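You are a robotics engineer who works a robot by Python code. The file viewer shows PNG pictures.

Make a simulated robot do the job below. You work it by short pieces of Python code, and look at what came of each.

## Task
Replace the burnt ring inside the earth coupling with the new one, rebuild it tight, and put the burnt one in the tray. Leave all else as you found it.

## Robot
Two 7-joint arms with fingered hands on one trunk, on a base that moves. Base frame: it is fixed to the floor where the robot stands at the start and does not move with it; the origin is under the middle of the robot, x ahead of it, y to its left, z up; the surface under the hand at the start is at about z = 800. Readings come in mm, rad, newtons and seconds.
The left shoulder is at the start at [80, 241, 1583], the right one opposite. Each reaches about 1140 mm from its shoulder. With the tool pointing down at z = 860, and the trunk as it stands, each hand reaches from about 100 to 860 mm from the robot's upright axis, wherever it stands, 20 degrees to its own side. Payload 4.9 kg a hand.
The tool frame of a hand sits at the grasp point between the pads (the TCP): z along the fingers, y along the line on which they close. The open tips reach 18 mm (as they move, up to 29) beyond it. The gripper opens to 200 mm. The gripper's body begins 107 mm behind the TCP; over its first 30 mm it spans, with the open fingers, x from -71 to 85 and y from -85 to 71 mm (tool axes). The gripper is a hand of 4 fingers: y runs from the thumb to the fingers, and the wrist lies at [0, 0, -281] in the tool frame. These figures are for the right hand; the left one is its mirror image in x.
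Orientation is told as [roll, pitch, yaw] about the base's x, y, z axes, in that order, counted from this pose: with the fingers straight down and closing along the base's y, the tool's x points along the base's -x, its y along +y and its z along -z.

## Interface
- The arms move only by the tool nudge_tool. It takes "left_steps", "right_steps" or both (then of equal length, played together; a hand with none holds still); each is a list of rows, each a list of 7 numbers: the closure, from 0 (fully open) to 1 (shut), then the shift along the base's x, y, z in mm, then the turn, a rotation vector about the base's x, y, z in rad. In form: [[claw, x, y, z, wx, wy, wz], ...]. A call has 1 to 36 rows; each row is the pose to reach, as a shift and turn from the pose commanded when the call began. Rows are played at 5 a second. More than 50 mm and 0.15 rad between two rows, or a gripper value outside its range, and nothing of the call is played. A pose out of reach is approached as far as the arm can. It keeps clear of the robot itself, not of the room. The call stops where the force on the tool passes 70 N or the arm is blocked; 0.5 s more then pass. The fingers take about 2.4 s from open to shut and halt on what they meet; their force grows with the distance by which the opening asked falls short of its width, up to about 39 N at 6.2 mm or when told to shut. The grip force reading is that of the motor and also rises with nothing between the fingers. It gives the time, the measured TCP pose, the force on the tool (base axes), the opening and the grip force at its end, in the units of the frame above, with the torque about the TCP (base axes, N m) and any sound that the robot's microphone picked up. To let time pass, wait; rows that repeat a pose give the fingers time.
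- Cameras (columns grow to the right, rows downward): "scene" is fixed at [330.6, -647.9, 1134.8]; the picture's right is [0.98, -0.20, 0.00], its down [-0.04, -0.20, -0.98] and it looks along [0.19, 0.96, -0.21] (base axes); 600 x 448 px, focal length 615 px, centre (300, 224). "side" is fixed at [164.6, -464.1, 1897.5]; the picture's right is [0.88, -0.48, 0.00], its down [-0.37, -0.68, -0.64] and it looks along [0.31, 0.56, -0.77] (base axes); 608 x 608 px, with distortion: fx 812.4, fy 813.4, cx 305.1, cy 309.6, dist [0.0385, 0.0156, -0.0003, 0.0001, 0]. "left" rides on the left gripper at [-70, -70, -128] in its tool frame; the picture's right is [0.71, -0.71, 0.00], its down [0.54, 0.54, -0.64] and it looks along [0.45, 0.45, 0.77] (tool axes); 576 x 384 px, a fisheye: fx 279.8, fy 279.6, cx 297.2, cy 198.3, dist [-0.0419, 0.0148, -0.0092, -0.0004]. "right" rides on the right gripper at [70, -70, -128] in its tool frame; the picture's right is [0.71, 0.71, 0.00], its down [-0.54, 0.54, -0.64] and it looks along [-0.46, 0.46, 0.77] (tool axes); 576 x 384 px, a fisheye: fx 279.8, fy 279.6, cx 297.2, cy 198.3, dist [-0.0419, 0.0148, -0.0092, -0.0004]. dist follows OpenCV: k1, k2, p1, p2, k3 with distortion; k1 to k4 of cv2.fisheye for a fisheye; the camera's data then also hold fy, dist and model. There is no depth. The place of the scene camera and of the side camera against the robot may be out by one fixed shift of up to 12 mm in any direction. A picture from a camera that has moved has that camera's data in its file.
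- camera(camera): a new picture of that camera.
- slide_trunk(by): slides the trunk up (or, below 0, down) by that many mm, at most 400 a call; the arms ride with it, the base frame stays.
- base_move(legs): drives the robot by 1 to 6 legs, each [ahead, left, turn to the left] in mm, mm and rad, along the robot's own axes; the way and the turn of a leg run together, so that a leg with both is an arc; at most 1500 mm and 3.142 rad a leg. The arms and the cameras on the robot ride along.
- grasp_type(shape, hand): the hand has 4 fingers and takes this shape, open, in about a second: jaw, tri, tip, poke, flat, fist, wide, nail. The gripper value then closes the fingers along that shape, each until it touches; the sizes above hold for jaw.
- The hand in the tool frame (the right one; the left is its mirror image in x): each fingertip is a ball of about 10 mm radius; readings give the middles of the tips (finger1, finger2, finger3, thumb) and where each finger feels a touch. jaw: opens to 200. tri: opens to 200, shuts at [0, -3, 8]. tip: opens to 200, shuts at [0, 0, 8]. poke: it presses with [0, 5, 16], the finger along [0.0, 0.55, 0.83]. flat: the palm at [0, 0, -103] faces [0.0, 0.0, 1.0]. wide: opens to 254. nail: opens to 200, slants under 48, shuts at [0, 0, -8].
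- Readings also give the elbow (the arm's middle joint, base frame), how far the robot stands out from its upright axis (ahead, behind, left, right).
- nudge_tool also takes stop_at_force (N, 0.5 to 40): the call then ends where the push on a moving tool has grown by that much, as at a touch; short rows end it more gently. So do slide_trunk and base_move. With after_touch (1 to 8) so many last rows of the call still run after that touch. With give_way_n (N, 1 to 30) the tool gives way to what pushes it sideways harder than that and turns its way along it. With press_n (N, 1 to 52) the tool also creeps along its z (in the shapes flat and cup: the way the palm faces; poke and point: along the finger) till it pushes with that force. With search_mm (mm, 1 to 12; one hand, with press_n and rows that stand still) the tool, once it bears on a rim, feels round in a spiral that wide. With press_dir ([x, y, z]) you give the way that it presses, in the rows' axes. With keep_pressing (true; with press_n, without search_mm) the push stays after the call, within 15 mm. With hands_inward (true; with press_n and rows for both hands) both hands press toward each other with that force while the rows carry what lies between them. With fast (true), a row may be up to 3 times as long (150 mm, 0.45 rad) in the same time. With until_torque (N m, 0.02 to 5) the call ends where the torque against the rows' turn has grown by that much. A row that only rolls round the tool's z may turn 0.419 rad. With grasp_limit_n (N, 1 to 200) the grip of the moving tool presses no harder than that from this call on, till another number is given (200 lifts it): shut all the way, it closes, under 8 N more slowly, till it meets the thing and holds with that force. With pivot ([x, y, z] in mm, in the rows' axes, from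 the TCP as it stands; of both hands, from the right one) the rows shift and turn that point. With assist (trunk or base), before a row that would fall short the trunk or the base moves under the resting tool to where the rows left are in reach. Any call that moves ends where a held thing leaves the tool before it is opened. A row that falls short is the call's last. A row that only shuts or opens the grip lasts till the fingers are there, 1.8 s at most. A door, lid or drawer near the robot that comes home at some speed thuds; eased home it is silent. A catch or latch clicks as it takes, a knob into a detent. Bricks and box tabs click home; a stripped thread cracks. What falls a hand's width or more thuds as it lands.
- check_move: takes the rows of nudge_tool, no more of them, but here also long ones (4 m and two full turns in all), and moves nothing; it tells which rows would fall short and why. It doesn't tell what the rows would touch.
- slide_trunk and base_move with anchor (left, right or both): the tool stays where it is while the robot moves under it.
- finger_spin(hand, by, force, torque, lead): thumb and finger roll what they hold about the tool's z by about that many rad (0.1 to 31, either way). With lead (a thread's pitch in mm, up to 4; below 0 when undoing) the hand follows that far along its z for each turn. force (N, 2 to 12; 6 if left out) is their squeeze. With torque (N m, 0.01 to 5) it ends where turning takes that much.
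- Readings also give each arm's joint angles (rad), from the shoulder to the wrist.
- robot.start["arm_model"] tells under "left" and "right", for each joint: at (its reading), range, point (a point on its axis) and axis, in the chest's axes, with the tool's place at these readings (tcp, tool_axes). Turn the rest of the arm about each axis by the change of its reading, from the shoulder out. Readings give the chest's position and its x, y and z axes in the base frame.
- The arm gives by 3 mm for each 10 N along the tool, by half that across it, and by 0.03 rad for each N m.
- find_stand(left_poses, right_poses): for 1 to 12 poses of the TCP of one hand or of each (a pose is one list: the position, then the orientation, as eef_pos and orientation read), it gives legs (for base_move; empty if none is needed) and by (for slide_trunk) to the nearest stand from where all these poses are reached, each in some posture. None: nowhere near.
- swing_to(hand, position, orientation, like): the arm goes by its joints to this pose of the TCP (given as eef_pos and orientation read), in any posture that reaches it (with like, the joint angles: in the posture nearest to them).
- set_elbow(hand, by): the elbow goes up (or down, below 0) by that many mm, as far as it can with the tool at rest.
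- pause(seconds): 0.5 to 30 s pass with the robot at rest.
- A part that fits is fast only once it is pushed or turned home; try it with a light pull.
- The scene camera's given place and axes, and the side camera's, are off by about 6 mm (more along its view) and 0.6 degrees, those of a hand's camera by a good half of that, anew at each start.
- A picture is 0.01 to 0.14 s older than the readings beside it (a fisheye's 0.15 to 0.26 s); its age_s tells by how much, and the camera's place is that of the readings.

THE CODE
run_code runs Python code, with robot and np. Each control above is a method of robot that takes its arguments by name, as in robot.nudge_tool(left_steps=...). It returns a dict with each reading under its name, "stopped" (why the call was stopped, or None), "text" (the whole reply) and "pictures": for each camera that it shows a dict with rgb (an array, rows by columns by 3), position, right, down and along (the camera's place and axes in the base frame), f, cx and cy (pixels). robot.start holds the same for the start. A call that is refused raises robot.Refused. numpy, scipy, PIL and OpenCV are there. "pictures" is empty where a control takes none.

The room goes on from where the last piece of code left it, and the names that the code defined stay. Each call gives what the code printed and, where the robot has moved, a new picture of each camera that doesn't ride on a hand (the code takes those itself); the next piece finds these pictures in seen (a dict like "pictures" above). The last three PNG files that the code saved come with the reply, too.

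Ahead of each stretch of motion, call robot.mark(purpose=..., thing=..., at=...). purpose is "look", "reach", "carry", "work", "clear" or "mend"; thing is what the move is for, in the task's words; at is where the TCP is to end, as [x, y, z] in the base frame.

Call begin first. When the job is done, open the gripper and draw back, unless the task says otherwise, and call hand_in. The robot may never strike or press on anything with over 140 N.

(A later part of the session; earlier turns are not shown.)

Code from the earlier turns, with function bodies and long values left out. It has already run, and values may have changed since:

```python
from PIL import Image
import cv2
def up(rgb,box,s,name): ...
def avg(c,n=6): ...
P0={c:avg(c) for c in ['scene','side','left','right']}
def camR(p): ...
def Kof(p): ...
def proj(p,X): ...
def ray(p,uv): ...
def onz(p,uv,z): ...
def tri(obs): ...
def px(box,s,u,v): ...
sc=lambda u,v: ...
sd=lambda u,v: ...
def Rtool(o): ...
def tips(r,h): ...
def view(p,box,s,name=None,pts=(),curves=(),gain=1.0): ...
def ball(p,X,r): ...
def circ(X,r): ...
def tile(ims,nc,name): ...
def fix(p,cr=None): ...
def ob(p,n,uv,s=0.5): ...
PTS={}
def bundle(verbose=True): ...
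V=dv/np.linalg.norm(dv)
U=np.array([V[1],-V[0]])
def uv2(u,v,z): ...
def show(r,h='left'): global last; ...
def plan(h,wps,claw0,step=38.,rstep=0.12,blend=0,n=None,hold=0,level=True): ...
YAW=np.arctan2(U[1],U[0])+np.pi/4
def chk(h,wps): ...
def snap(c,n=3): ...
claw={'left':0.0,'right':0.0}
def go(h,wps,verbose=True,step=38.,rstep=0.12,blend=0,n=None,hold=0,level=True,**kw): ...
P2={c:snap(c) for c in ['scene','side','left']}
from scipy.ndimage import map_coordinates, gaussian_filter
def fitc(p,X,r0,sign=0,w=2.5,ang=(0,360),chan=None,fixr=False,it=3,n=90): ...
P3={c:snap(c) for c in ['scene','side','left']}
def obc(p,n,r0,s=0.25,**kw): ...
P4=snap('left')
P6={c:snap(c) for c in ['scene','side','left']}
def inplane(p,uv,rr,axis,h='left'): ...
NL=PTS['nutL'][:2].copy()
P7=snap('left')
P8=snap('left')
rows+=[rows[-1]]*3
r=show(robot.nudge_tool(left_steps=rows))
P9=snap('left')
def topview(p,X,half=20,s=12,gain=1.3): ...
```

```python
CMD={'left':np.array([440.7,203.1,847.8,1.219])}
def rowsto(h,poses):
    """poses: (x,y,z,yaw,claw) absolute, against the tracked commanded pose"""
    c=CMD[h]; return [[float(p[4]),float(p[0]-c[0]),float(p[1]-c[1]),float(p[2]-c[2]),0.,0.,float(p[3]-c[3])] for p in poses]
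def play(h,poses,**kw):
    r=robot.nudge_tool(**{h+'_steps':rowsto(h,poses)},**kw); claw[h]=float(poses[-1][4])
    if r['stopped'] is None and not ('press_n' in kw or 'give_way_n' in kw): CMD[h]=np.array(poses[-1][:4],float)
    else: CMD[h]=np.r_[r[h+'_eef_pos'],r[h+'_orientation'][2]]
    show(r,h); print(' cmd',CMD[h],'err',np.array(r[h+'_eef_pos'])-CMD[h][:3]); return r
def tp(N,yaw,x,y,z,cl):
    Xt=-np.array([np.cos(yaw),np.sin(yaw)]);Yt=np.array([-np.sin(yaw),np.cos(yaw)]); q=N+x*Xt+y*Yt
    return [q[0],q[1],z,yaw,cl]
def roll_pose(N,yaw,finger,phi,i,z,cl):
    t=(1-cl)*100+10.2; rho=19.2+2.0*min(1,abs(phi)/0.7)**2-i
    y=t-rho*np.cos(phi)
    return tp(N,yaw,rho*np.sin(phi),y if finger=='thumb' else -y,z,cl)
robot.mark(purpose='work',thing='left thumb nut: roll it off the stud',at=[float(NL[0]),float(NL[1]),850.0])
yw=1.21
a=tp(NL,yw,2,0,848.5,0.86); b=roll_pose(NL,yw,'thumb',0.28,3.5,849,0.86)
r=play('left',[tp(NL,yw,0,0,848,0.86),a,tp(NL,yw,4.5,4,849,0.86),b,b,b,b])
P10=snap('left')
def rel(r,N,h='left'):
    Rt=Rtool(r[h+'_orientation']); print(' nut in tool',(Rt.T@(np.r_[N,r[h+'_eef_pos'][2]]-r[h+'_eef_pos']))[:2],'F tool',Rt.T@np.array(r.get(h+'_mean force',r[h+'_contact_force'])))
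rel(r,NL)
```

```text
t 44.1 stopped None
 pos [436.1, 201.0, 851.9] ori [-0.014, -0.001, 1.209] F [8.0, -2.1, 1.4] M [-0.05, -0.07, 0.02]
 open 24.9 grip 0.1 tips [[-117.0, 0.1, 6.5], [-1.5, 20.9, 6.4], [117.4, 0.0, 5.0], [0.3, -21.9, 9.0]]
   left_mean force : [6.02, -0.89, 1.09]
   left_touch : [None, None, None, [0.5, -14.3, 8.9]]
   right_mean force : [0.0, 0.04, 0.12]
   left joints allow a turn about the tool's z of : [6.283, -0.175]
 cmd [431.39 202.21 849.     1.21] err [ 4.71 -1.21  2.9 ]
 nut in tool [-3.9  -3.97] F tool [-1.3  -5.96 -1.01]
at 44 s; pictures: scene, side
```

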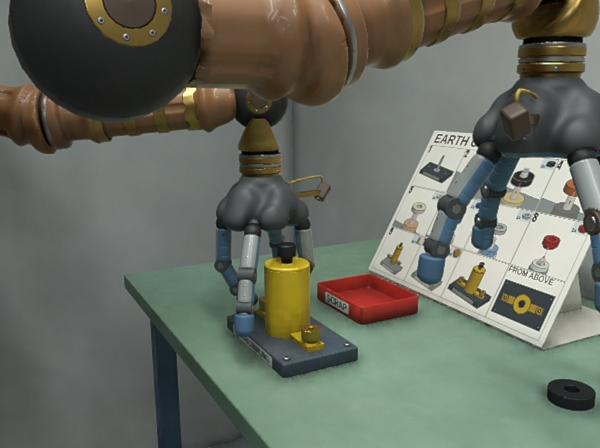

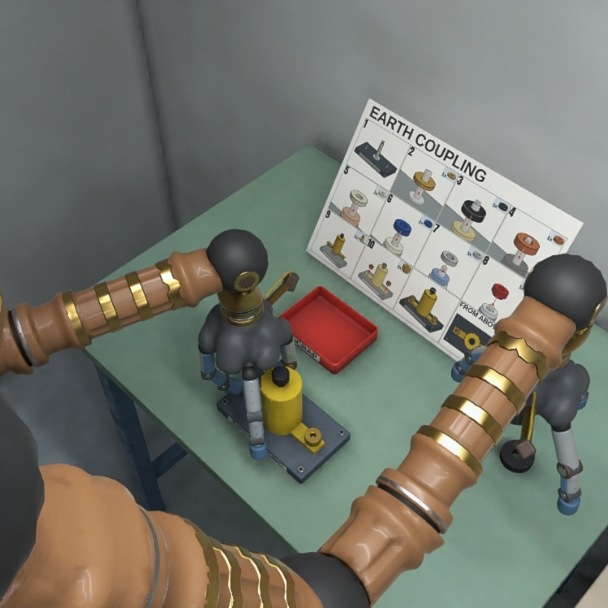

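```python
def thumb_pose(N,yaw,phi,i,z,cl,t=22.5):
    rho=19.5+2.5*min(1,abs(phi)/0.8)**2-i
    return tp(N,yaw,rho*np.sin(phi),t-rho*np.cos(phi),z,cl)
ps=[thumb_pose(NL,yw,f,4.5,848,0.86) for f in (0.1,-0.15,-0.45,-0.75,-1.0,-1.2,-1.2,-1.2,-1.2)]
r=play('left',ps); rel(r,NL)
P11=snap('left')
tile([topview(p,PTS['nutL'],gain=1.6) for p in (P10,P11)],2,'a.png')
view(fix(P11),(130,20,530,300),3,'b.png',pts=list(tips(r,'left')),curves=[circ(PTS['nutL'],12.4)],gain=1.3)
```

```text
t 46.4 stopped None
 pos [434.4, 225.5, 849.2] ori [-0.003, -0.006, 1.21] F [-1.0, 5.0, 1.9] M [-0.04, -0.01, 0.08]
 open 25.2 grip 0.1 tips [[-117.0, 0.1, 6.5], [-2.2, 21.3, 7.8], [117.4, 0.0, 5.0], [-0.3, -15.9, 5.8]]
   left_mean force : [2.05, 4.77, 0.88]
   left_touch : [None, None, None, [7.3, -15.8, 4.5]]
   right_mean force : [-0.07, -0.25, 0.01]
   left joints allow a turn about the tool's z of : [6.283, -0.175]
 cmd [431.83 224.21 848.     1.21] err [2.57 1.29 1.2 ]
 nut in tool [ 18.43 -14.21] F tool [-5.19 -0.24 -0.85]
at 46 s; pictures: scene, side, a.png, b.png
```

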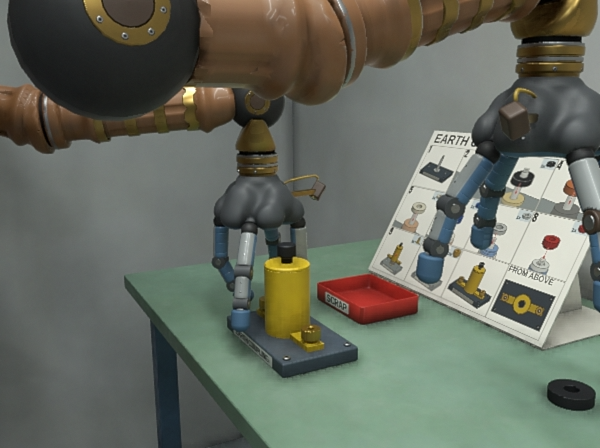

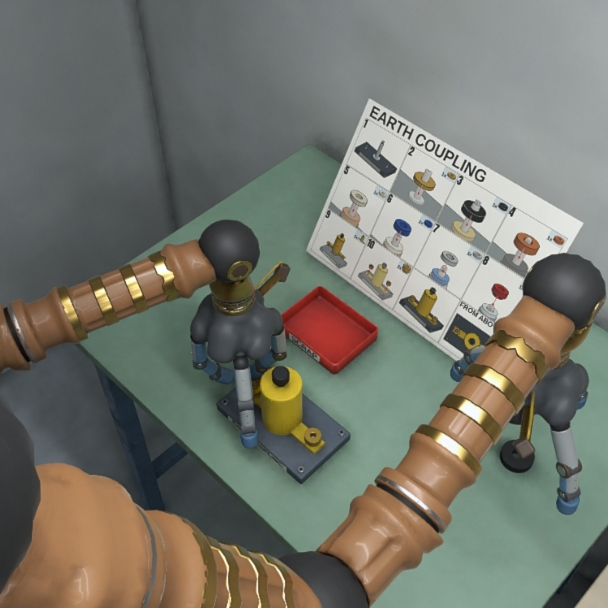

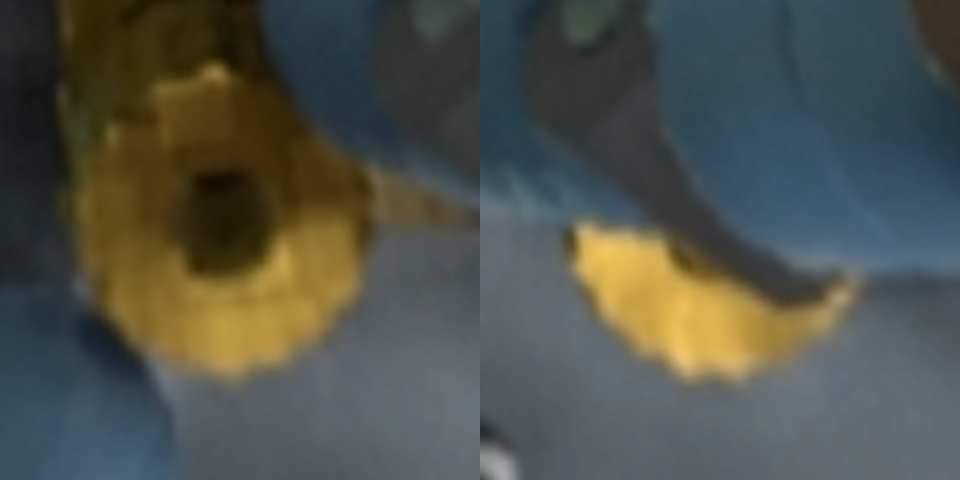

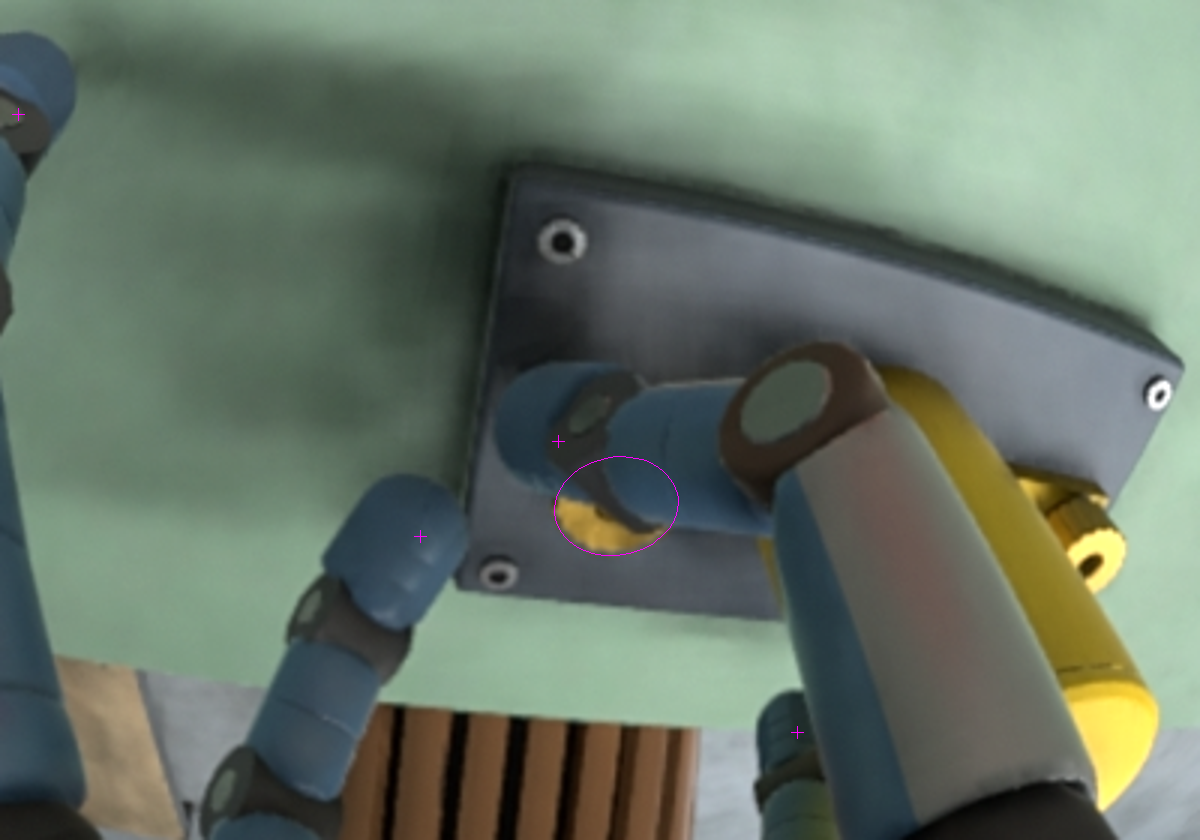

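```python
Q11=snap('scene',8)
tile([view(fix(p),(250,288,274,324),20,gain=1.6) for p in (P0['scene'],Q11)],2,'a.png')
def darkspot(p,X,rad=2.2):
    F=fix(p); g=p['rgb'].astype(float).mean(2); X=np.array(X,float)
    best=None
    def score(d):
        c=X+np.r_[d,0]
        f=lambda r:map_coordinates(g,proj(F,circ(c,r)).T[::-1],order=3).mean()
        return (f(0.01)+f(1.0))/2-f(3.3)
    from scipy.optimize import minimize
    gs=[(score(np.array([a,b])),a,b) for a in np.arange(-3,3.1,1) for b in np.arange(-3,3.1,1)]
    s0=min(gs); s=minimize(score,[s0[1],s0[2]],method='Nelder-Mead',options=dict(xatol=.02,initial_simplex=np.array([[s0[1],s0[2]],[s0[1]+.5,s0[2]],[s0[1],s0[2]+.5]])))
    return s.x,s.fun
for nm,p in [('P2',P2['left']),('P3',P3['left']),('P4',P4),('P6',P6['left']),('P7',P7),('P8',P8),('P9',P9),('P10',P10),('P11',P11)]:
    print(nm,[(k,)+tuple(np.round(np.r_[darkspot(p,PTS[k])],2).tolist()) for k in ['sFL','sFR','sNL']])
```

```text
P2 [('sFL', -0.12, 0.22, -119.32), ('sFR', 0.14, -0.35, -165.53), ('sNL', -0.03, 0.14, -80.65)]
P3 [('sFL', -0.23, -0.14, -57.49), ('sFR', -0.3, -0.47, -185.72), ('sNL', 0.93, -3.86, -9.29)]
P4 [('sFL', -0.2, -0.12, -54.86), ('sFR', -0.27, -0.19, -194.59), ('sNL', 0.21, -5.58, -6.23)]
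P6 [('sFL', 1.23, 0.43, -55.16), ('sFR', 2.08, 1.28, -191.05), ('sNL', -5.65, -2.84, -20.11)]
P7 [('sFL', -0.45, -0.63, -52.21), ('sFR', -0.35, -2.02, -210.45), ('sNL', 0.22, -1.49, -5.65)]
P8 [('sFL', 0.48, -0.01, -53.23), ('sFR', 0.5, -0.82, -208.75), ('sNL', -7.78, -1.92, -15.68)]
P9 [('sFL', 0.14, 0.14, -64.65), ('sFR', 0.46, -1.14, -203.69), ('sNL', 5.18, -2.73, -6.76)]
P10 [('sFL', 0.42, 1.49, -39.3), ('sFR', -0.06, 2.14, -196.03), ('sNL', -2.89, -4.35, -5.24)]
P11 [('sFL', 1.11, -0.03, -77.48), ('sFR', 0.81, -0.03, -174.47), ('sNL', 1.4, -0.06, -65.39)]
at 46 s; pictures: a.png
```

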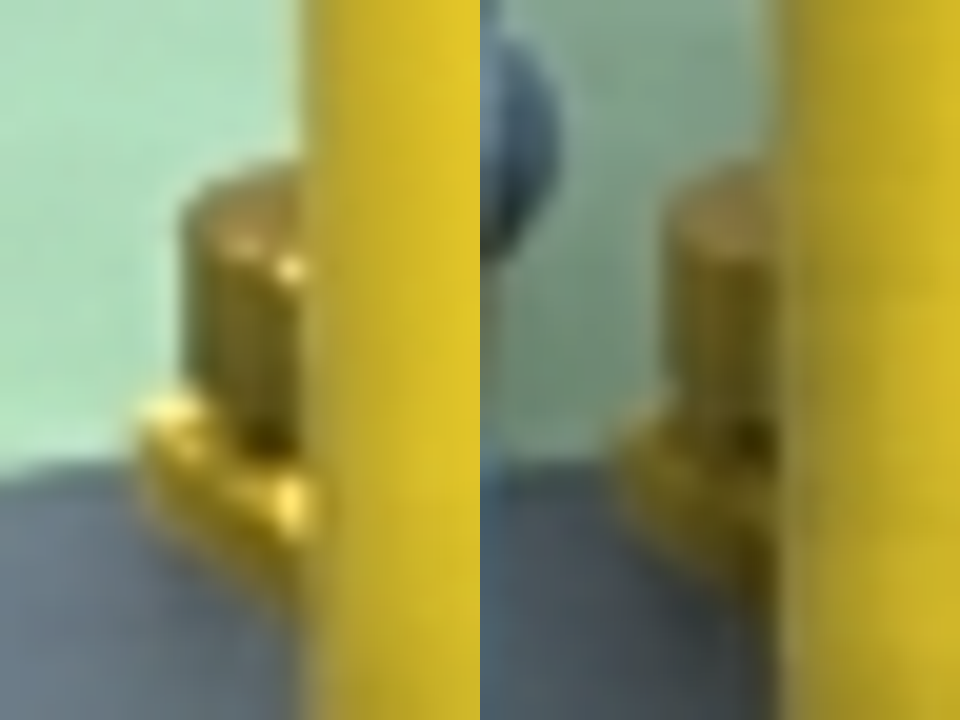

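```python
def th(N,yaw,phi,F,z,cl,clear=0):
    t=(1-cl)*100+10.3; rho=20+clear
    return tp(N,yaw,(rho-0.5*F)*np.sin(phi),t-(rho-1.5*F)*np.cos(phi),z,cl)
CMD['left'][:3]+=np.array([1.2,-0.3,1.2])   # measured minus commanded, as seen so far
cl=0.8
ps=[tp(NL,yw,-22,17,849,cl),th(NL,yw,-1.0,0,849,cl,5),th(NL,yw,-0.55,0,849,cl,5),th(NL,yw,-0.1,0,849,cl,5),th(NL,yw,0.2,0,849,cl,3)]+[th(NL,yw,0.2,5,849,cl)]*4
r=play('left',ps); rel(r,NL)
P12=snap('left')
view(fix(P12),(130,20,530,300),3,'b.png',pts=list(tips(r,'left')),curves=[circ(PTS['nutL'],12.4)],gain=1.3)
```

```text
t 48.7 stopped None
 pos [425.9, 204.2, 850.5] ori [-0.01, -0.007, 1.207] F [7.7, -3.2, 0.3] M [-0.07, -0.07, -0.02]
 open 39.7 grip 0.1 tips [[-145.6, -0.6, -12.6], [-0.3, 29.1, 8.4], [143.9, -0.4, -10.5], [0.6, -32.9, 9.8]]
   left_mean force : [5.65, -3.07, 0.89]
   left_touch : [None, None, None, [-0.9, -26.0, 9.3]]
   right_mean force : [-0.13, 0.15, -0.24]
   left joints allow a turn about the tool's z of : [6.283, -0.175]
 cmd [423.08 206.36 849.     1.21] err [ 2.82 -2.16  1.5 ]
 nut in tool [ -4.55 -14.63] F tool [ 0.85 -6.38 -0.83]
at 49 s; pictures: scene, side, b.png
```

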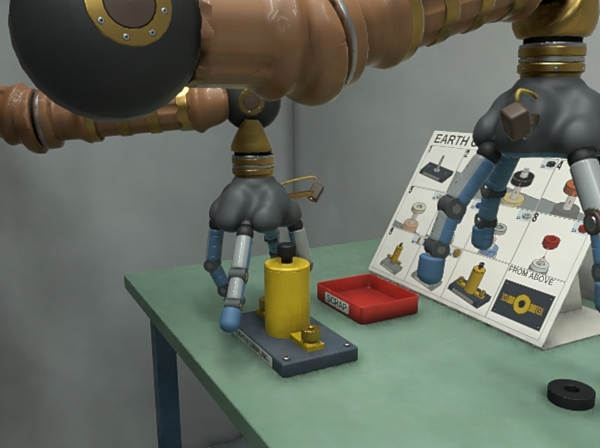

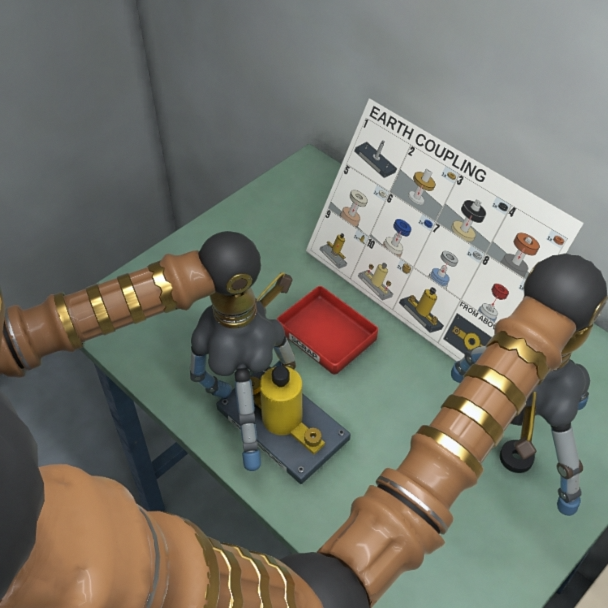

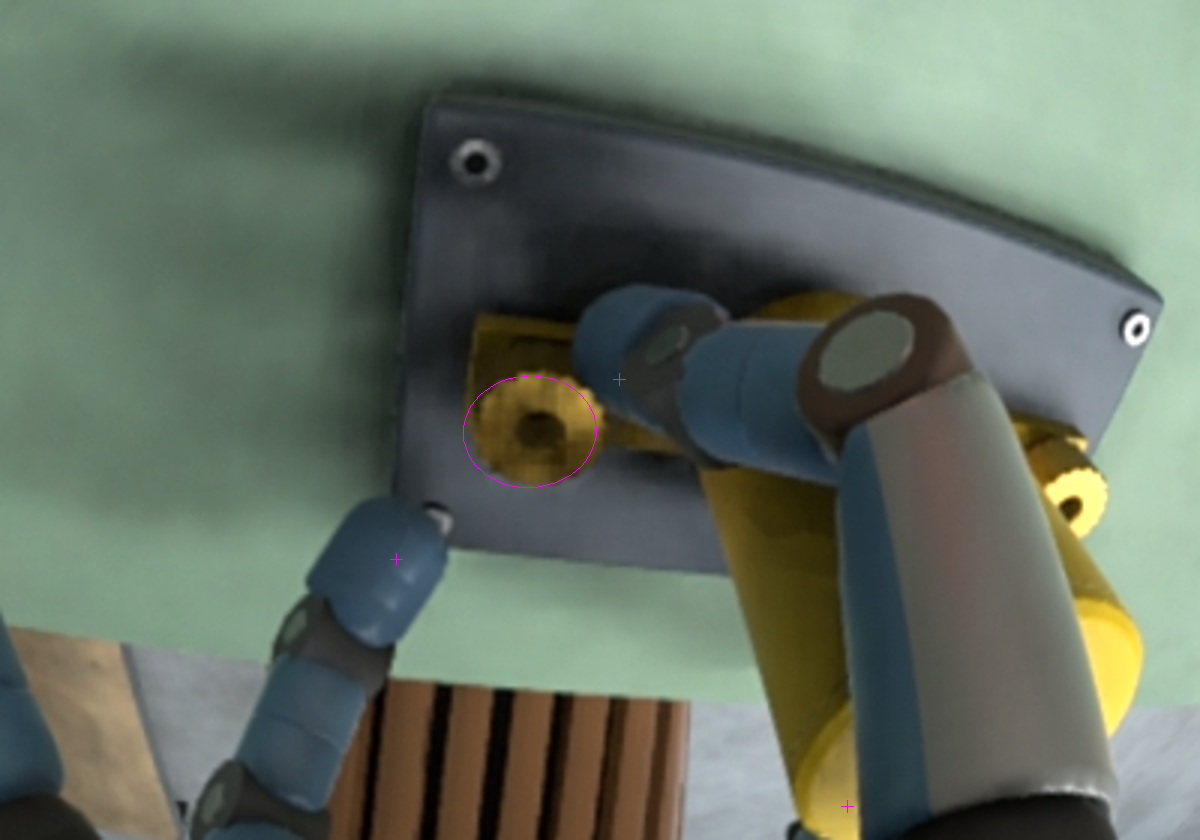

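```python
def stroke(N,yaw,z,cl=0.8,F=4,a=0.2,b=-1.35,n=5): return [th(N,yaw,f,F,z,cl) for f in np.linspace(a,b,n+1)[1:]]
def back(N,yaw,z,cl=0.8,F=4,a=0.2,b=-1.35):
    return [th(N,yaw,b,0,z,cl,4)]+[th(N,yaw,f,0,z,cl,6) for f in np.linspace(b,a,4)[1:3]]+[th(N,yaw,a,0,z,cl,4),th(N,yaw,a,F,z,cl)]
ps=stroke(NL,yw,848)+back(NL,yw,848)+stroke(NL,yw,848)+back(NL,yw,848)+stroke(NL,yw,848.5)+back(NL,yw,848.5)[:4]
ps+=[ps[-1]]*2
r=play('left',ps); rel(r,NL)
P13=snap('left'); Q13=snap('scene',8)
def nutz(p,n='nutL',z0=845.2,keys=('sFL',),r0=12.3):
    ds=[darkspot(p,PTS[k]) for k in keys]; d=np.mean([x[0] for x in ds],0)
    X,r_,e,k=fitc(p,np.r_[PTS[n][:2]+d,z0],r0,sign=-1,chan=[1,0.5,-1.5],w=3)
    F=fix(p); o=F['position']; dr=X-o; N=PTS[n][:2]+d
    s=((N-o[:2])@dr[:2])/(dr[:2]@dr[:2]); Y=o+s*dr
    print('screw offs',[np.round(x[0],2) for x in ds],'nut z',round(Y[2],2),'lat',np.round(Y[:2]-N,2),'r',round(r_*s,2),'e',round(e,2)); return Y[2]
for p in (P3['left'],P12,P13): nutz(p)
view(fix(P13),(130,20,530,300),3,'b.png',pts=list(tips(r,'left')),curves=[circ(PTS['nutL'],12.4)],gain=1.3)
tile([view(fix(p),(250,288,274,324),20,gain=1.6) for p in (P0['scene'],Q13)],2,'a.png')
```

```text
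t 55.0 stopped None
 pos [432.2, 200.9, 848.1] ori [-0.003, -0.005, 1.206] F [-0.1, 0.7, 0.2] M [-0.02, 0.01, 0.01]
 open 39.3 grip 0.1 tips [[-145.6, -0.6, -12.6], [-0.3, 29.1, 8.4], [143.9, 0.6, -12.5], [-0.5, -30.5, 7.4]]
   left_mean force : [-0.07, -0.43, 0.24]
   right_mean force : [-0.16, 0.09, 0.08]
   left joints allow a turn about the tool's z of : [6.283, -0.175]
 cmd [433.17 201.17 848.5    1.21] err [-0.97 -0.27 -0.4 ]
 nut in tool [-5.4  -7.56] F tool [ 0.43 -0.09 -0.24]
screw offs [array([-0.23, -0.14])] nut z 844.7 lat [ 0.03 -0.08] r 12.4 e 0.12
screw offs [array([ 1.24, -1.38])] nut z 844.92 lat [-0.06  0.11] r 12.39 e 0.12
screw offs [array([-0.51, -0.07])] nut z 844.98 lat [ 0.02 -0.03] r 12.87 e 0.23
at 55 s; pictures: scene, side, b.png, a.png
```

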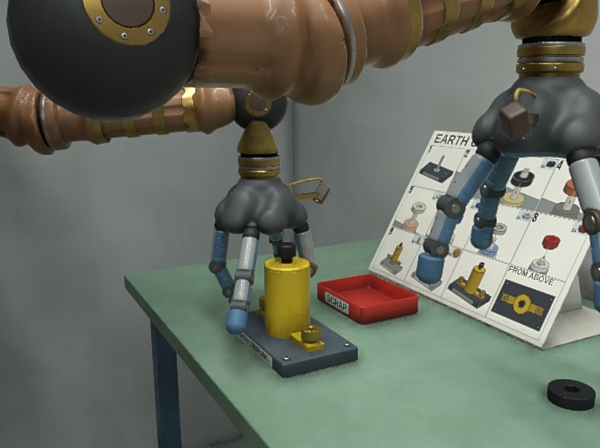

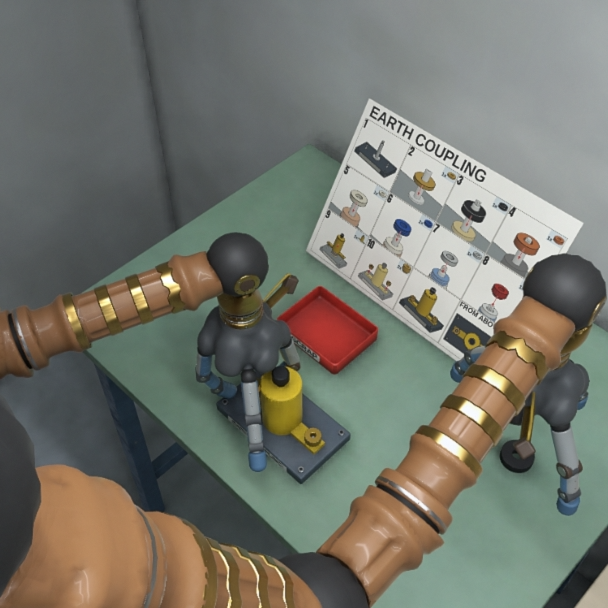

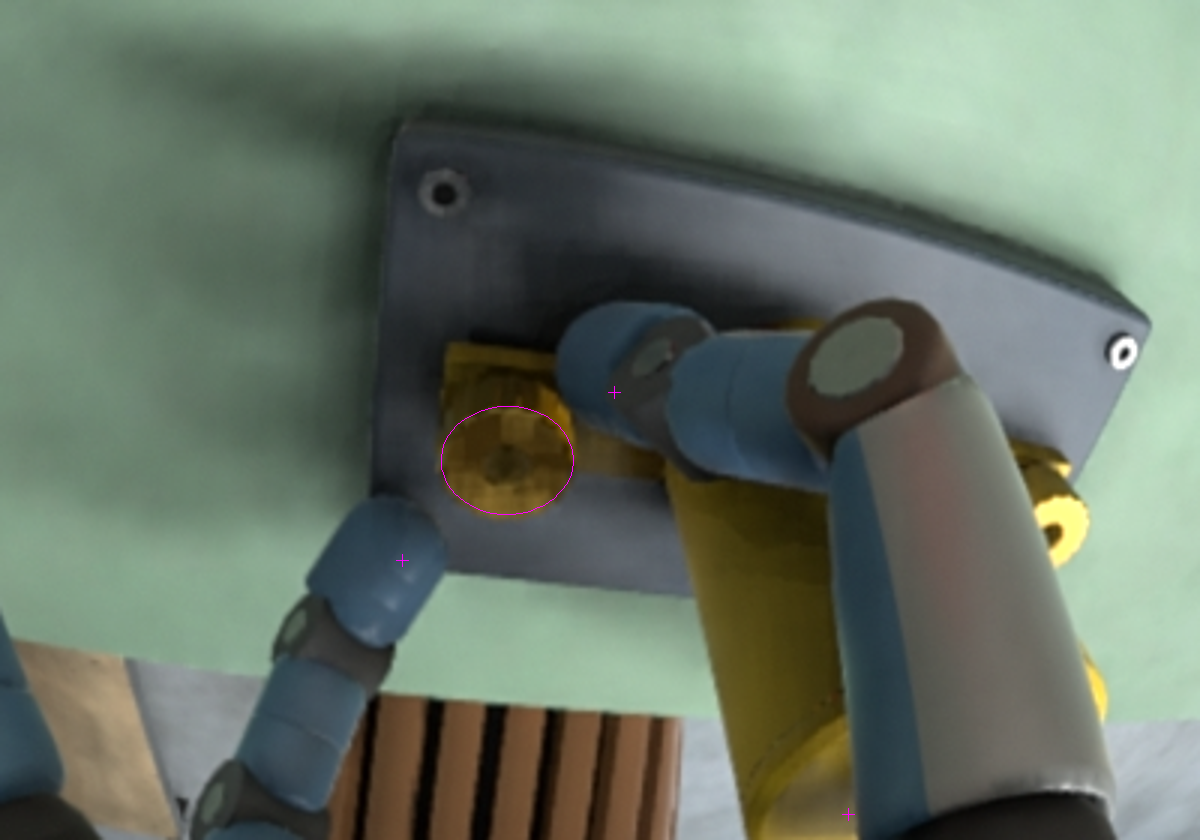

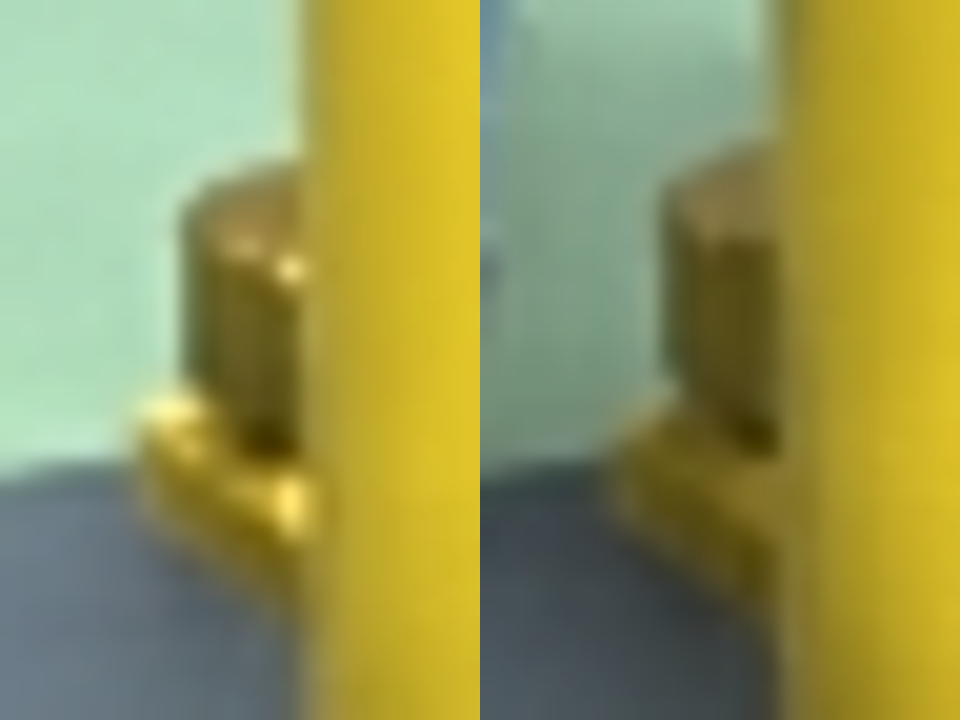

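```python
def edge_v(p,cols,v0,v1):
    im=p['rgb'].astype(float); q=(im[...,1]-im[...,0])/(im[...,1]+im[...,0]); out=[]
    for c in cols:
        s=q[v0:v1,c]; hi=s[:2].mean(); lo=s.min(); th_=(hi+lo)/2
        j=np.argmax(s<th_); out.append(v0+j-1+(s[j-1]-th_)/(s[j-1]-s[j]))
    return np.array(out)
e0=edge_v(P0['scene'],[260,261,262,263],286,303)
def riseL(p): 
    e=edge_v(p,[260,261,262,263],282,302); d=(e0-e)/0.635; print('rise',d,d.mean()); return d.mean()
riseL(Q11);riseL(Q13)
def cycles(h,N,yaw,z,k=3,**kw):
    ps=[]
    for i in range(k): ps+=back(N,yaw,z,**kw)[4:]+stroke(N,yaw,z,**kw)+back(N,yaw,z,**kw)[:4]
    return play(h,ps+[ps[-1]])
r=cycles('left',NL,yw,850); Q=snap('scene',6); riseL(Q)
P14=snap('left')
view(fix(P14),(130,20,530,300),3,'b.png',pts=list(tips(r,'left')),curves=[circ(PTS['nutL'],12.4)],gain=1.3)
tile([view(fix(p),(250,282,274,324),20,gain=1.6) for p in (P0['scene'],Q)],2,'a.png')
```

```text
code23:3: RuntimeWarning: invalid value encountered in divide
  im=p['rgb'].astype(float); q=(im[...,1]-im[...,0])/(im[...,1]+im[...,0]); out=[]
rise [0.75 0.68 0.52 0.53] 0.6200546899592153
rise [1.66 1.69 1.42 1.67] 1.6108088709321609
t 61.5 stopped None
 pos [432.2, 200.5, 849.2] ori [-0.005, -0.009, 1.207] F [0.4, 0.3, 0.1] M [0.02, 0.0, -0.01]
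 open 39.4 grip 0.0 tips [[-145.6, -0.6, -12.6], [-0.3, 29.1, 8.4], [145.0, 0.7, -12.3], [-0.5, -30.5, 7.4]]
   left joints allow a turn about the tool's z of : [6.283, -0.175]
 cmd [433.17 201.17 850.     1.21] err [-0.97 -0.67 -0.8 ]
rise [2.59 2.34 1.63 2.03] 2.14564902197109
at 61 s; pictures: scene, side, b.png, a.png
```

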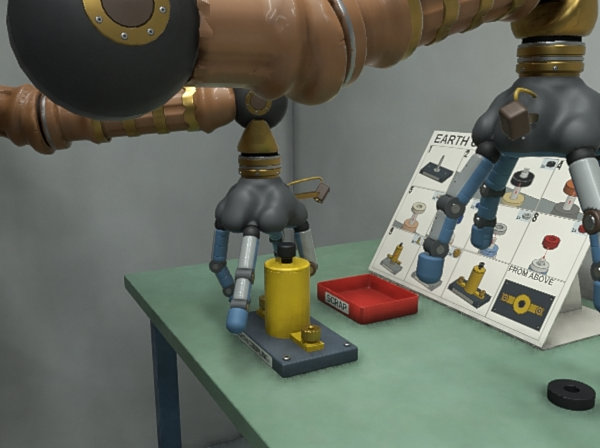

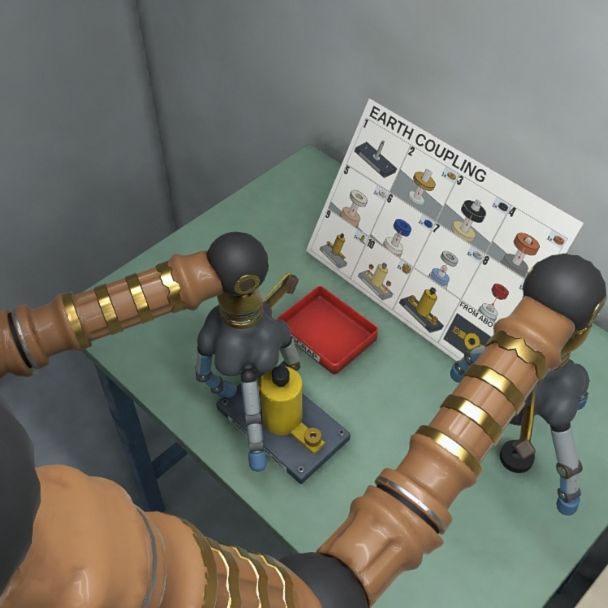

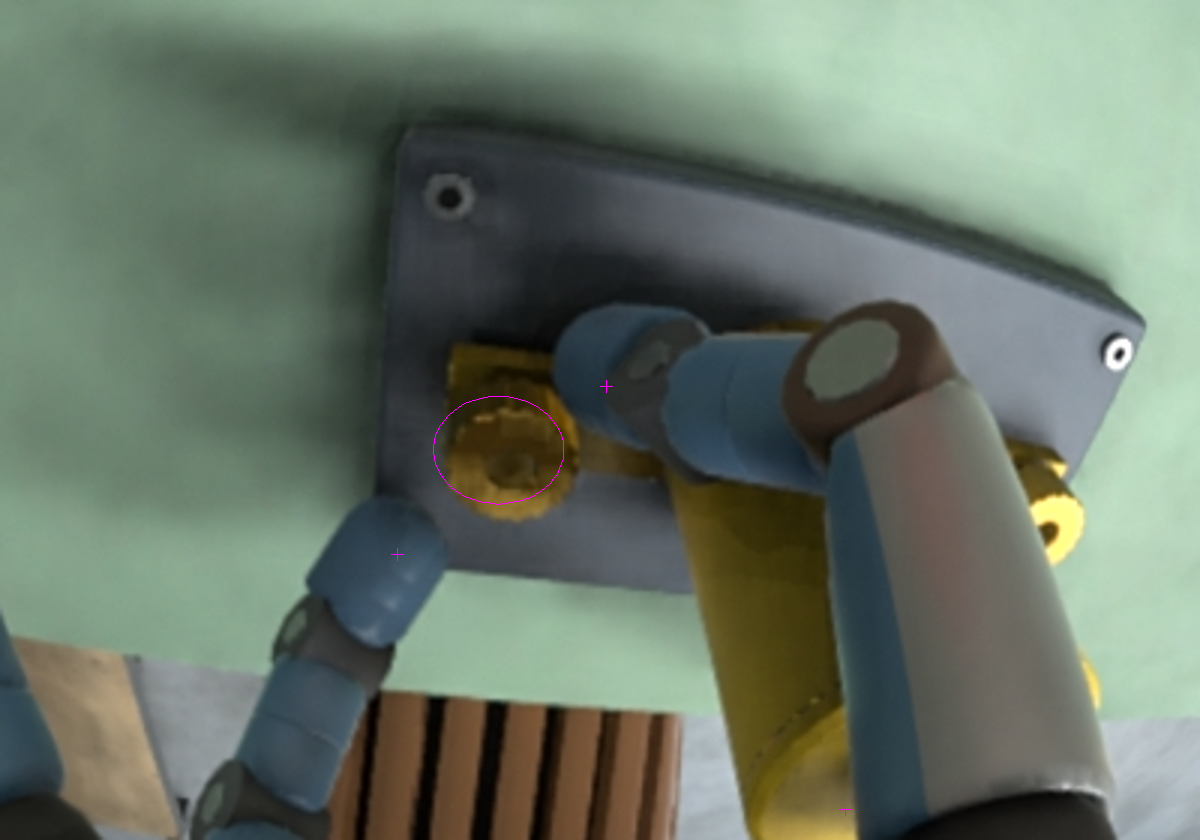

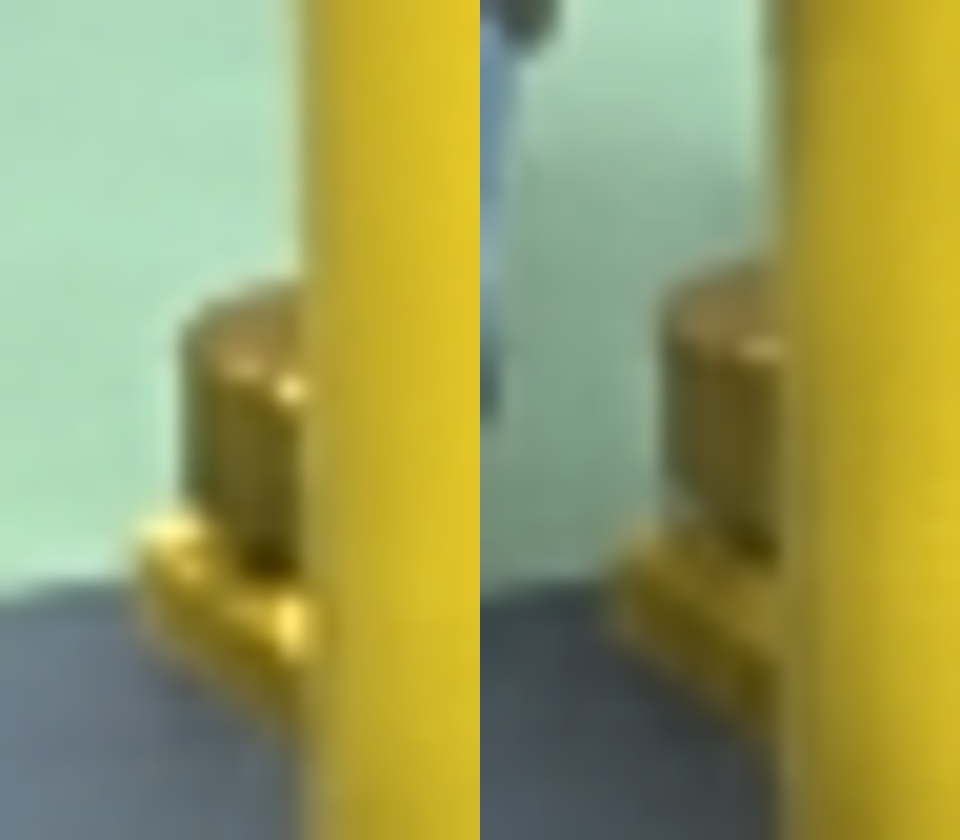

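```python
r=play('left',[tp(NL,1.18,3,4,850.5,0.81),tp(NL,1.14,0.5,0.5,851,0.82)]+[tp(NL,1.13,0,0,851,0.83)]+[tp(NL,1.13,0,0,851,1.0)]*4,grasp_limit_n=8); rel(r,NL)
P15=snap('left');R15=r
ps=[tp(NL,1.13,0,0,851+d,1.0) for d in (1.5,3,4.5,6,6,6)]
r=play('left',ps,stop_at_force=5); rel(r,NL)
P16=snap('left'); Q=snap('scene',4)
tile([view(fix(p),(220,110,380,270),4,pts=[PTS['nutL']],curves=[circ(PTS['nutL'],12.3)],gain=1.3) for p in (P15,P16)],2,'a.png')
view(fix(Q),(230,270,300,340),12,'b.png',gain=1.5)
```

```text
t 64.4 stopped None
 pos [441.3, 202.4, 849.8] ori [-0.002, -0.007, 1.129] F [-0.1, -0.2, -0.9] M [0.0, 0.01, -0.03]
 open 21.7 grip 8.3 tips [[-129.0, 0.2, -0.1], [0.3, 20.6, 7.7], [121.4, 0.3, 4.4], [-0.2, -18.6, 7.0]]
   left_mean force : [-0.66, 0.4, -0.12]
   left_touch : [None, [0.4, 12.8, 7.7], None, [0.2, -10.6, 7.0]]
   right_mean force : [0.13, -0.06, 0.15]
   left joints allow a turn about the tool's z of : [6.283, -0.175]
 cmd [441.19 203.24 851.     1.13] err [ 0.11 -0.84 -1.2 ]
 nut in tool [-0.72  0.46] F tool [-0.08  0.77  0.12]
t 65.8 stopped stopped in row 5 (left hand): the force on the tool changed by as much as was asked; the commanded pose now lies on the row's line, as far along as the tool got
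 pos [441.3, 203.1, 852.9] ori [-0.002, -0.007, 1.129] F [-0.3, -0.2, 1.2] M [-0.03, 0.03, 0.01]
 open 21.7 grip 8.6 tips [[-115.8, 0.2, 6.0], [0.3, 20.6, 7.7], [115.8, 0.5, 6.1], [-0.2, -18.6, 7.0]]
   left_touch : [None, [-0.4, 13.2, 7.5], None, [-0.3, -11.5, 6.7]]
   left joints allow a turn about the tool's z of : [6.283, -0.175]
   stopped in row 5 (left hand) : the force on the tool changed by as much as was asked; the commanded pose now lies on the row's line, as far along as the tool got
 cmd [441.3  203.1  852.9    1.13] err [0. 0. 0.]
 nut in tool [-0.08  0.16] F tool [ 0.3   0.18 -1.2 ]
at 66 s; pictures: scene, side, a.png, b.png
```

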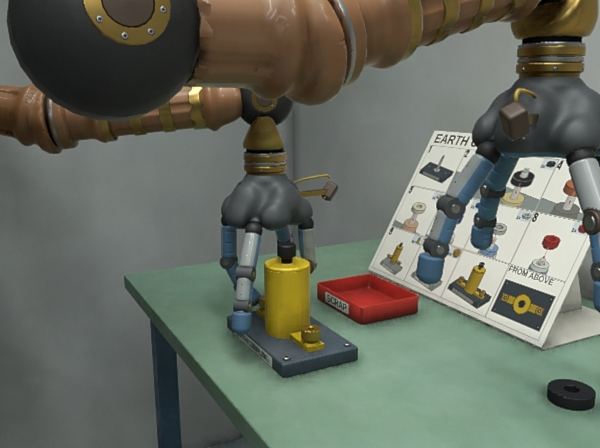

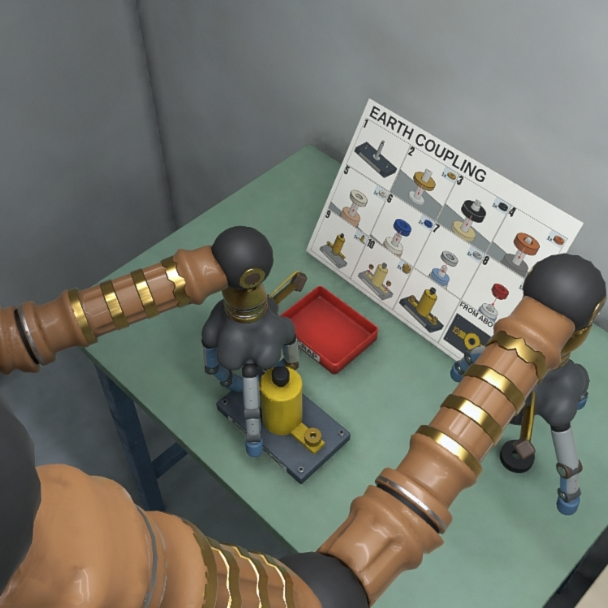

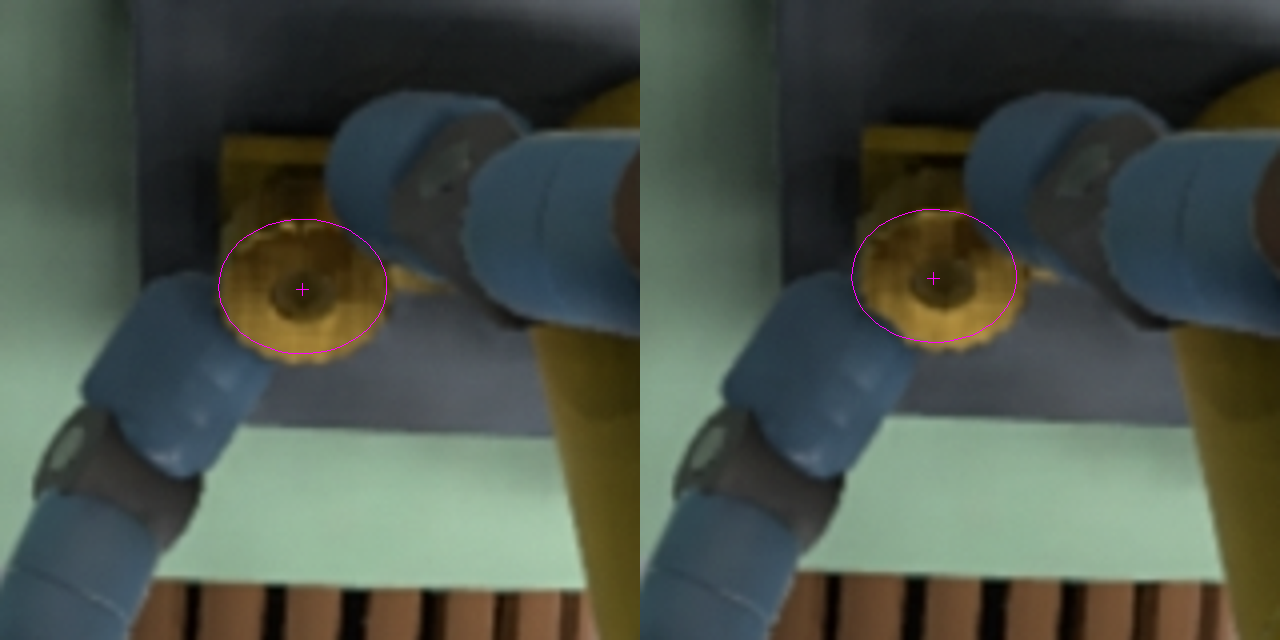

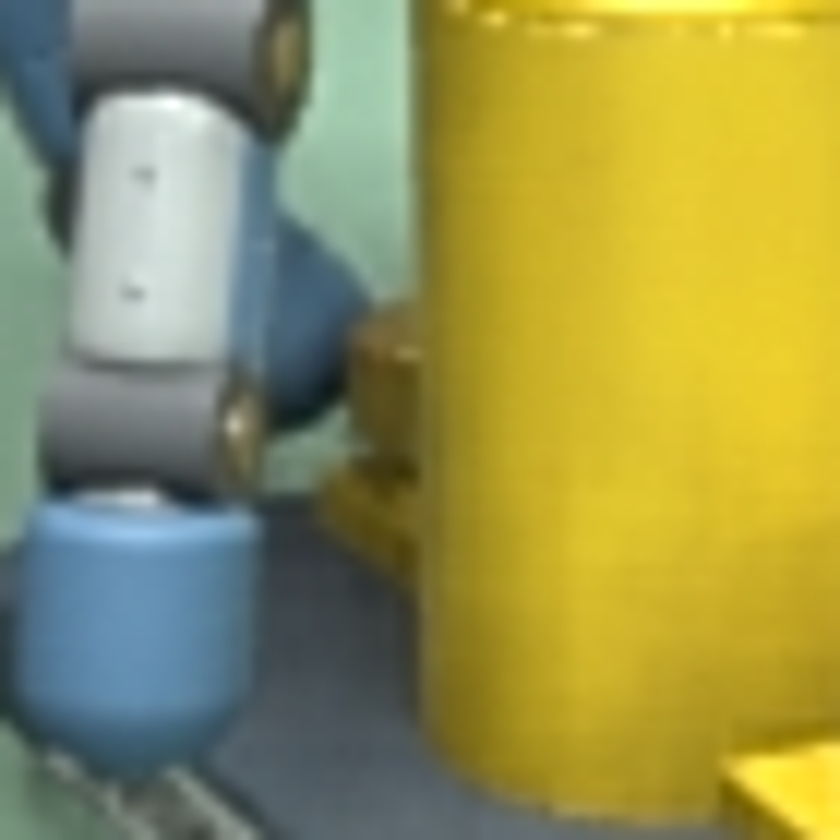

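```python
CMD['left']=np.array([441.19,203.24,853.2,1.13])
def cyc(N,yaw,z,cl=0.8,F=5,a=0.25,b=-1.5,sg=1):
    """one stroke from a to b and the way back; starts and ends clear of the nut at a"""
    ps=[th(N,yaw,a,F,z,cl)]+[th(N,yaw,f,F,z,cl) for f in np.linspace(a,b,7)[1:]]
    ps+=[th(N,yaw,b,0,z,cl,7)]+[th(N,yaw,f,0,z,cl,9) for f in np.linspace(b,a,4)[1:3]]+[th(N,yaw,a,0,z,cl,5)]
    return ps
yw=1.23
r=play('left',[tp(NL,1.13,0,0,853,0.8),tp(NL,1.18,2,3,851.5,0.8),th(NL,yw,0.25,0,850.5,0.8,5)]+cyc(NL,yw,850.5)*3)
ps=cyc(NL,yw,851.5)*3
r=play('left',ps+[ps[-1]]*3)
Q=snap('scene',6); riseL(Q)
P17=snap('left')
def nutz(p,n='nutL',z0=846,keys=('sFL',),r0=12.4,ang=None):
    ds=[darkspot(p,PTS[k]) for k in keys]; d=np.mean([x[0] for x in ds],0)
    F=fix(p); o=F['position']; N=PTS[n][:2]+d; a0=np.degrees(np.arctan2(*(N-o[:2])[::-1]))
    X,r_,e,k=fitc(p,np.r_[N,z0],r0,sign=-1,chan=[1,0.5,-1.5],w=3,fixr=True,ang=ang or (a0-75,a0+75),n=180)
    dr=X-o; s=((N-o[:2])@dr[:2])/(dr[:2]@dr[:2]); Y=o+s*dr
    print('screw offs',[np.round(x[0],2) for x in ds],'nut z',round(Y[2],2),'lat',np.round(Y[:2]-N,2),'e',round(e,2)); return Y[2]
for p in (P3['left'],P7,P12,P13,P14,P17): nutz(p)
tile([view(fix(p),(250,282,274,324),20,gain=1.6) for p in (P0['scene'],Q)],2,'a.png')
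```

```text
t 74.5 stopped None
 pos [433.1, 198.7, 849.3] ori [-0.002, -0.006, 1.226] F [0.6, -0.3, -0.6] M [0.0, 0.02, 0.01]
 open 39.3 grip 0.1 tips [[-145.5, 0.4, -13.1], [0.1, 30.0, 7.6], [146.1, -0.2, -12.9], [-0.7, -30.0, 8.0]]
   left joints allow a turn about the tool's z of : [6.283, -0.175]
 cmd [433.4  199.44 850.5    1.23] err [-0.3  -0.74 -1.2 ]
t 81.7 stopped None
 pos [432.9, 197.5, 851.1] ori [-0.002, -0.006, 1.226] F [-0.9, -0.4, -0.3] M [0.01, 0.01, 0.03]
 open 38.8 grip 0.1 tips [[-145.5, 0.4, -13.1], [0.1, 30.0, 7.6], [146.1, -0.2, -12.9], [-0.7, -30.0, 8.0]]
   left_mean force : [-0.04, -0.34, 0.11]
   right_mean force : [0.02, -0.51, 0.18]
   left joints allow a turn about the tool's z of : [6.283, -0.175]
 cmd [433.4  199.44 851.5    1.23] err [-0.5  -1.94 -0.4 ]
rise [4.23 3.93 3.51 3.76] 3.8591581903314873
screw offs [array([-0.23, -0.14])] nut z 844.47 lat [ 0.03 -0.08] e 0.09
screw offs [array([-0.45, -0.63])] nut z 845.06 lat [ 0.05 -0.19] e 0.11
screw offs [array([ 1.24, -1.38])] nut z 844.75 lat [-0.02  0.03] e 0.11
screw offs [array([-0.51, -0.07])] nut z 845.68 lat [-0.  0.] e 0.1
screw offs [array([-1.17, -3.3 ])] nut z 847.05 lat [-0.07  0.14] e 0.11
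screw offs [array([ 0.87, -1.82])] nut z 849.29 lat [-0.13  0.29] e 0.15
at 82 s; pictures: scene, side, a.png
```

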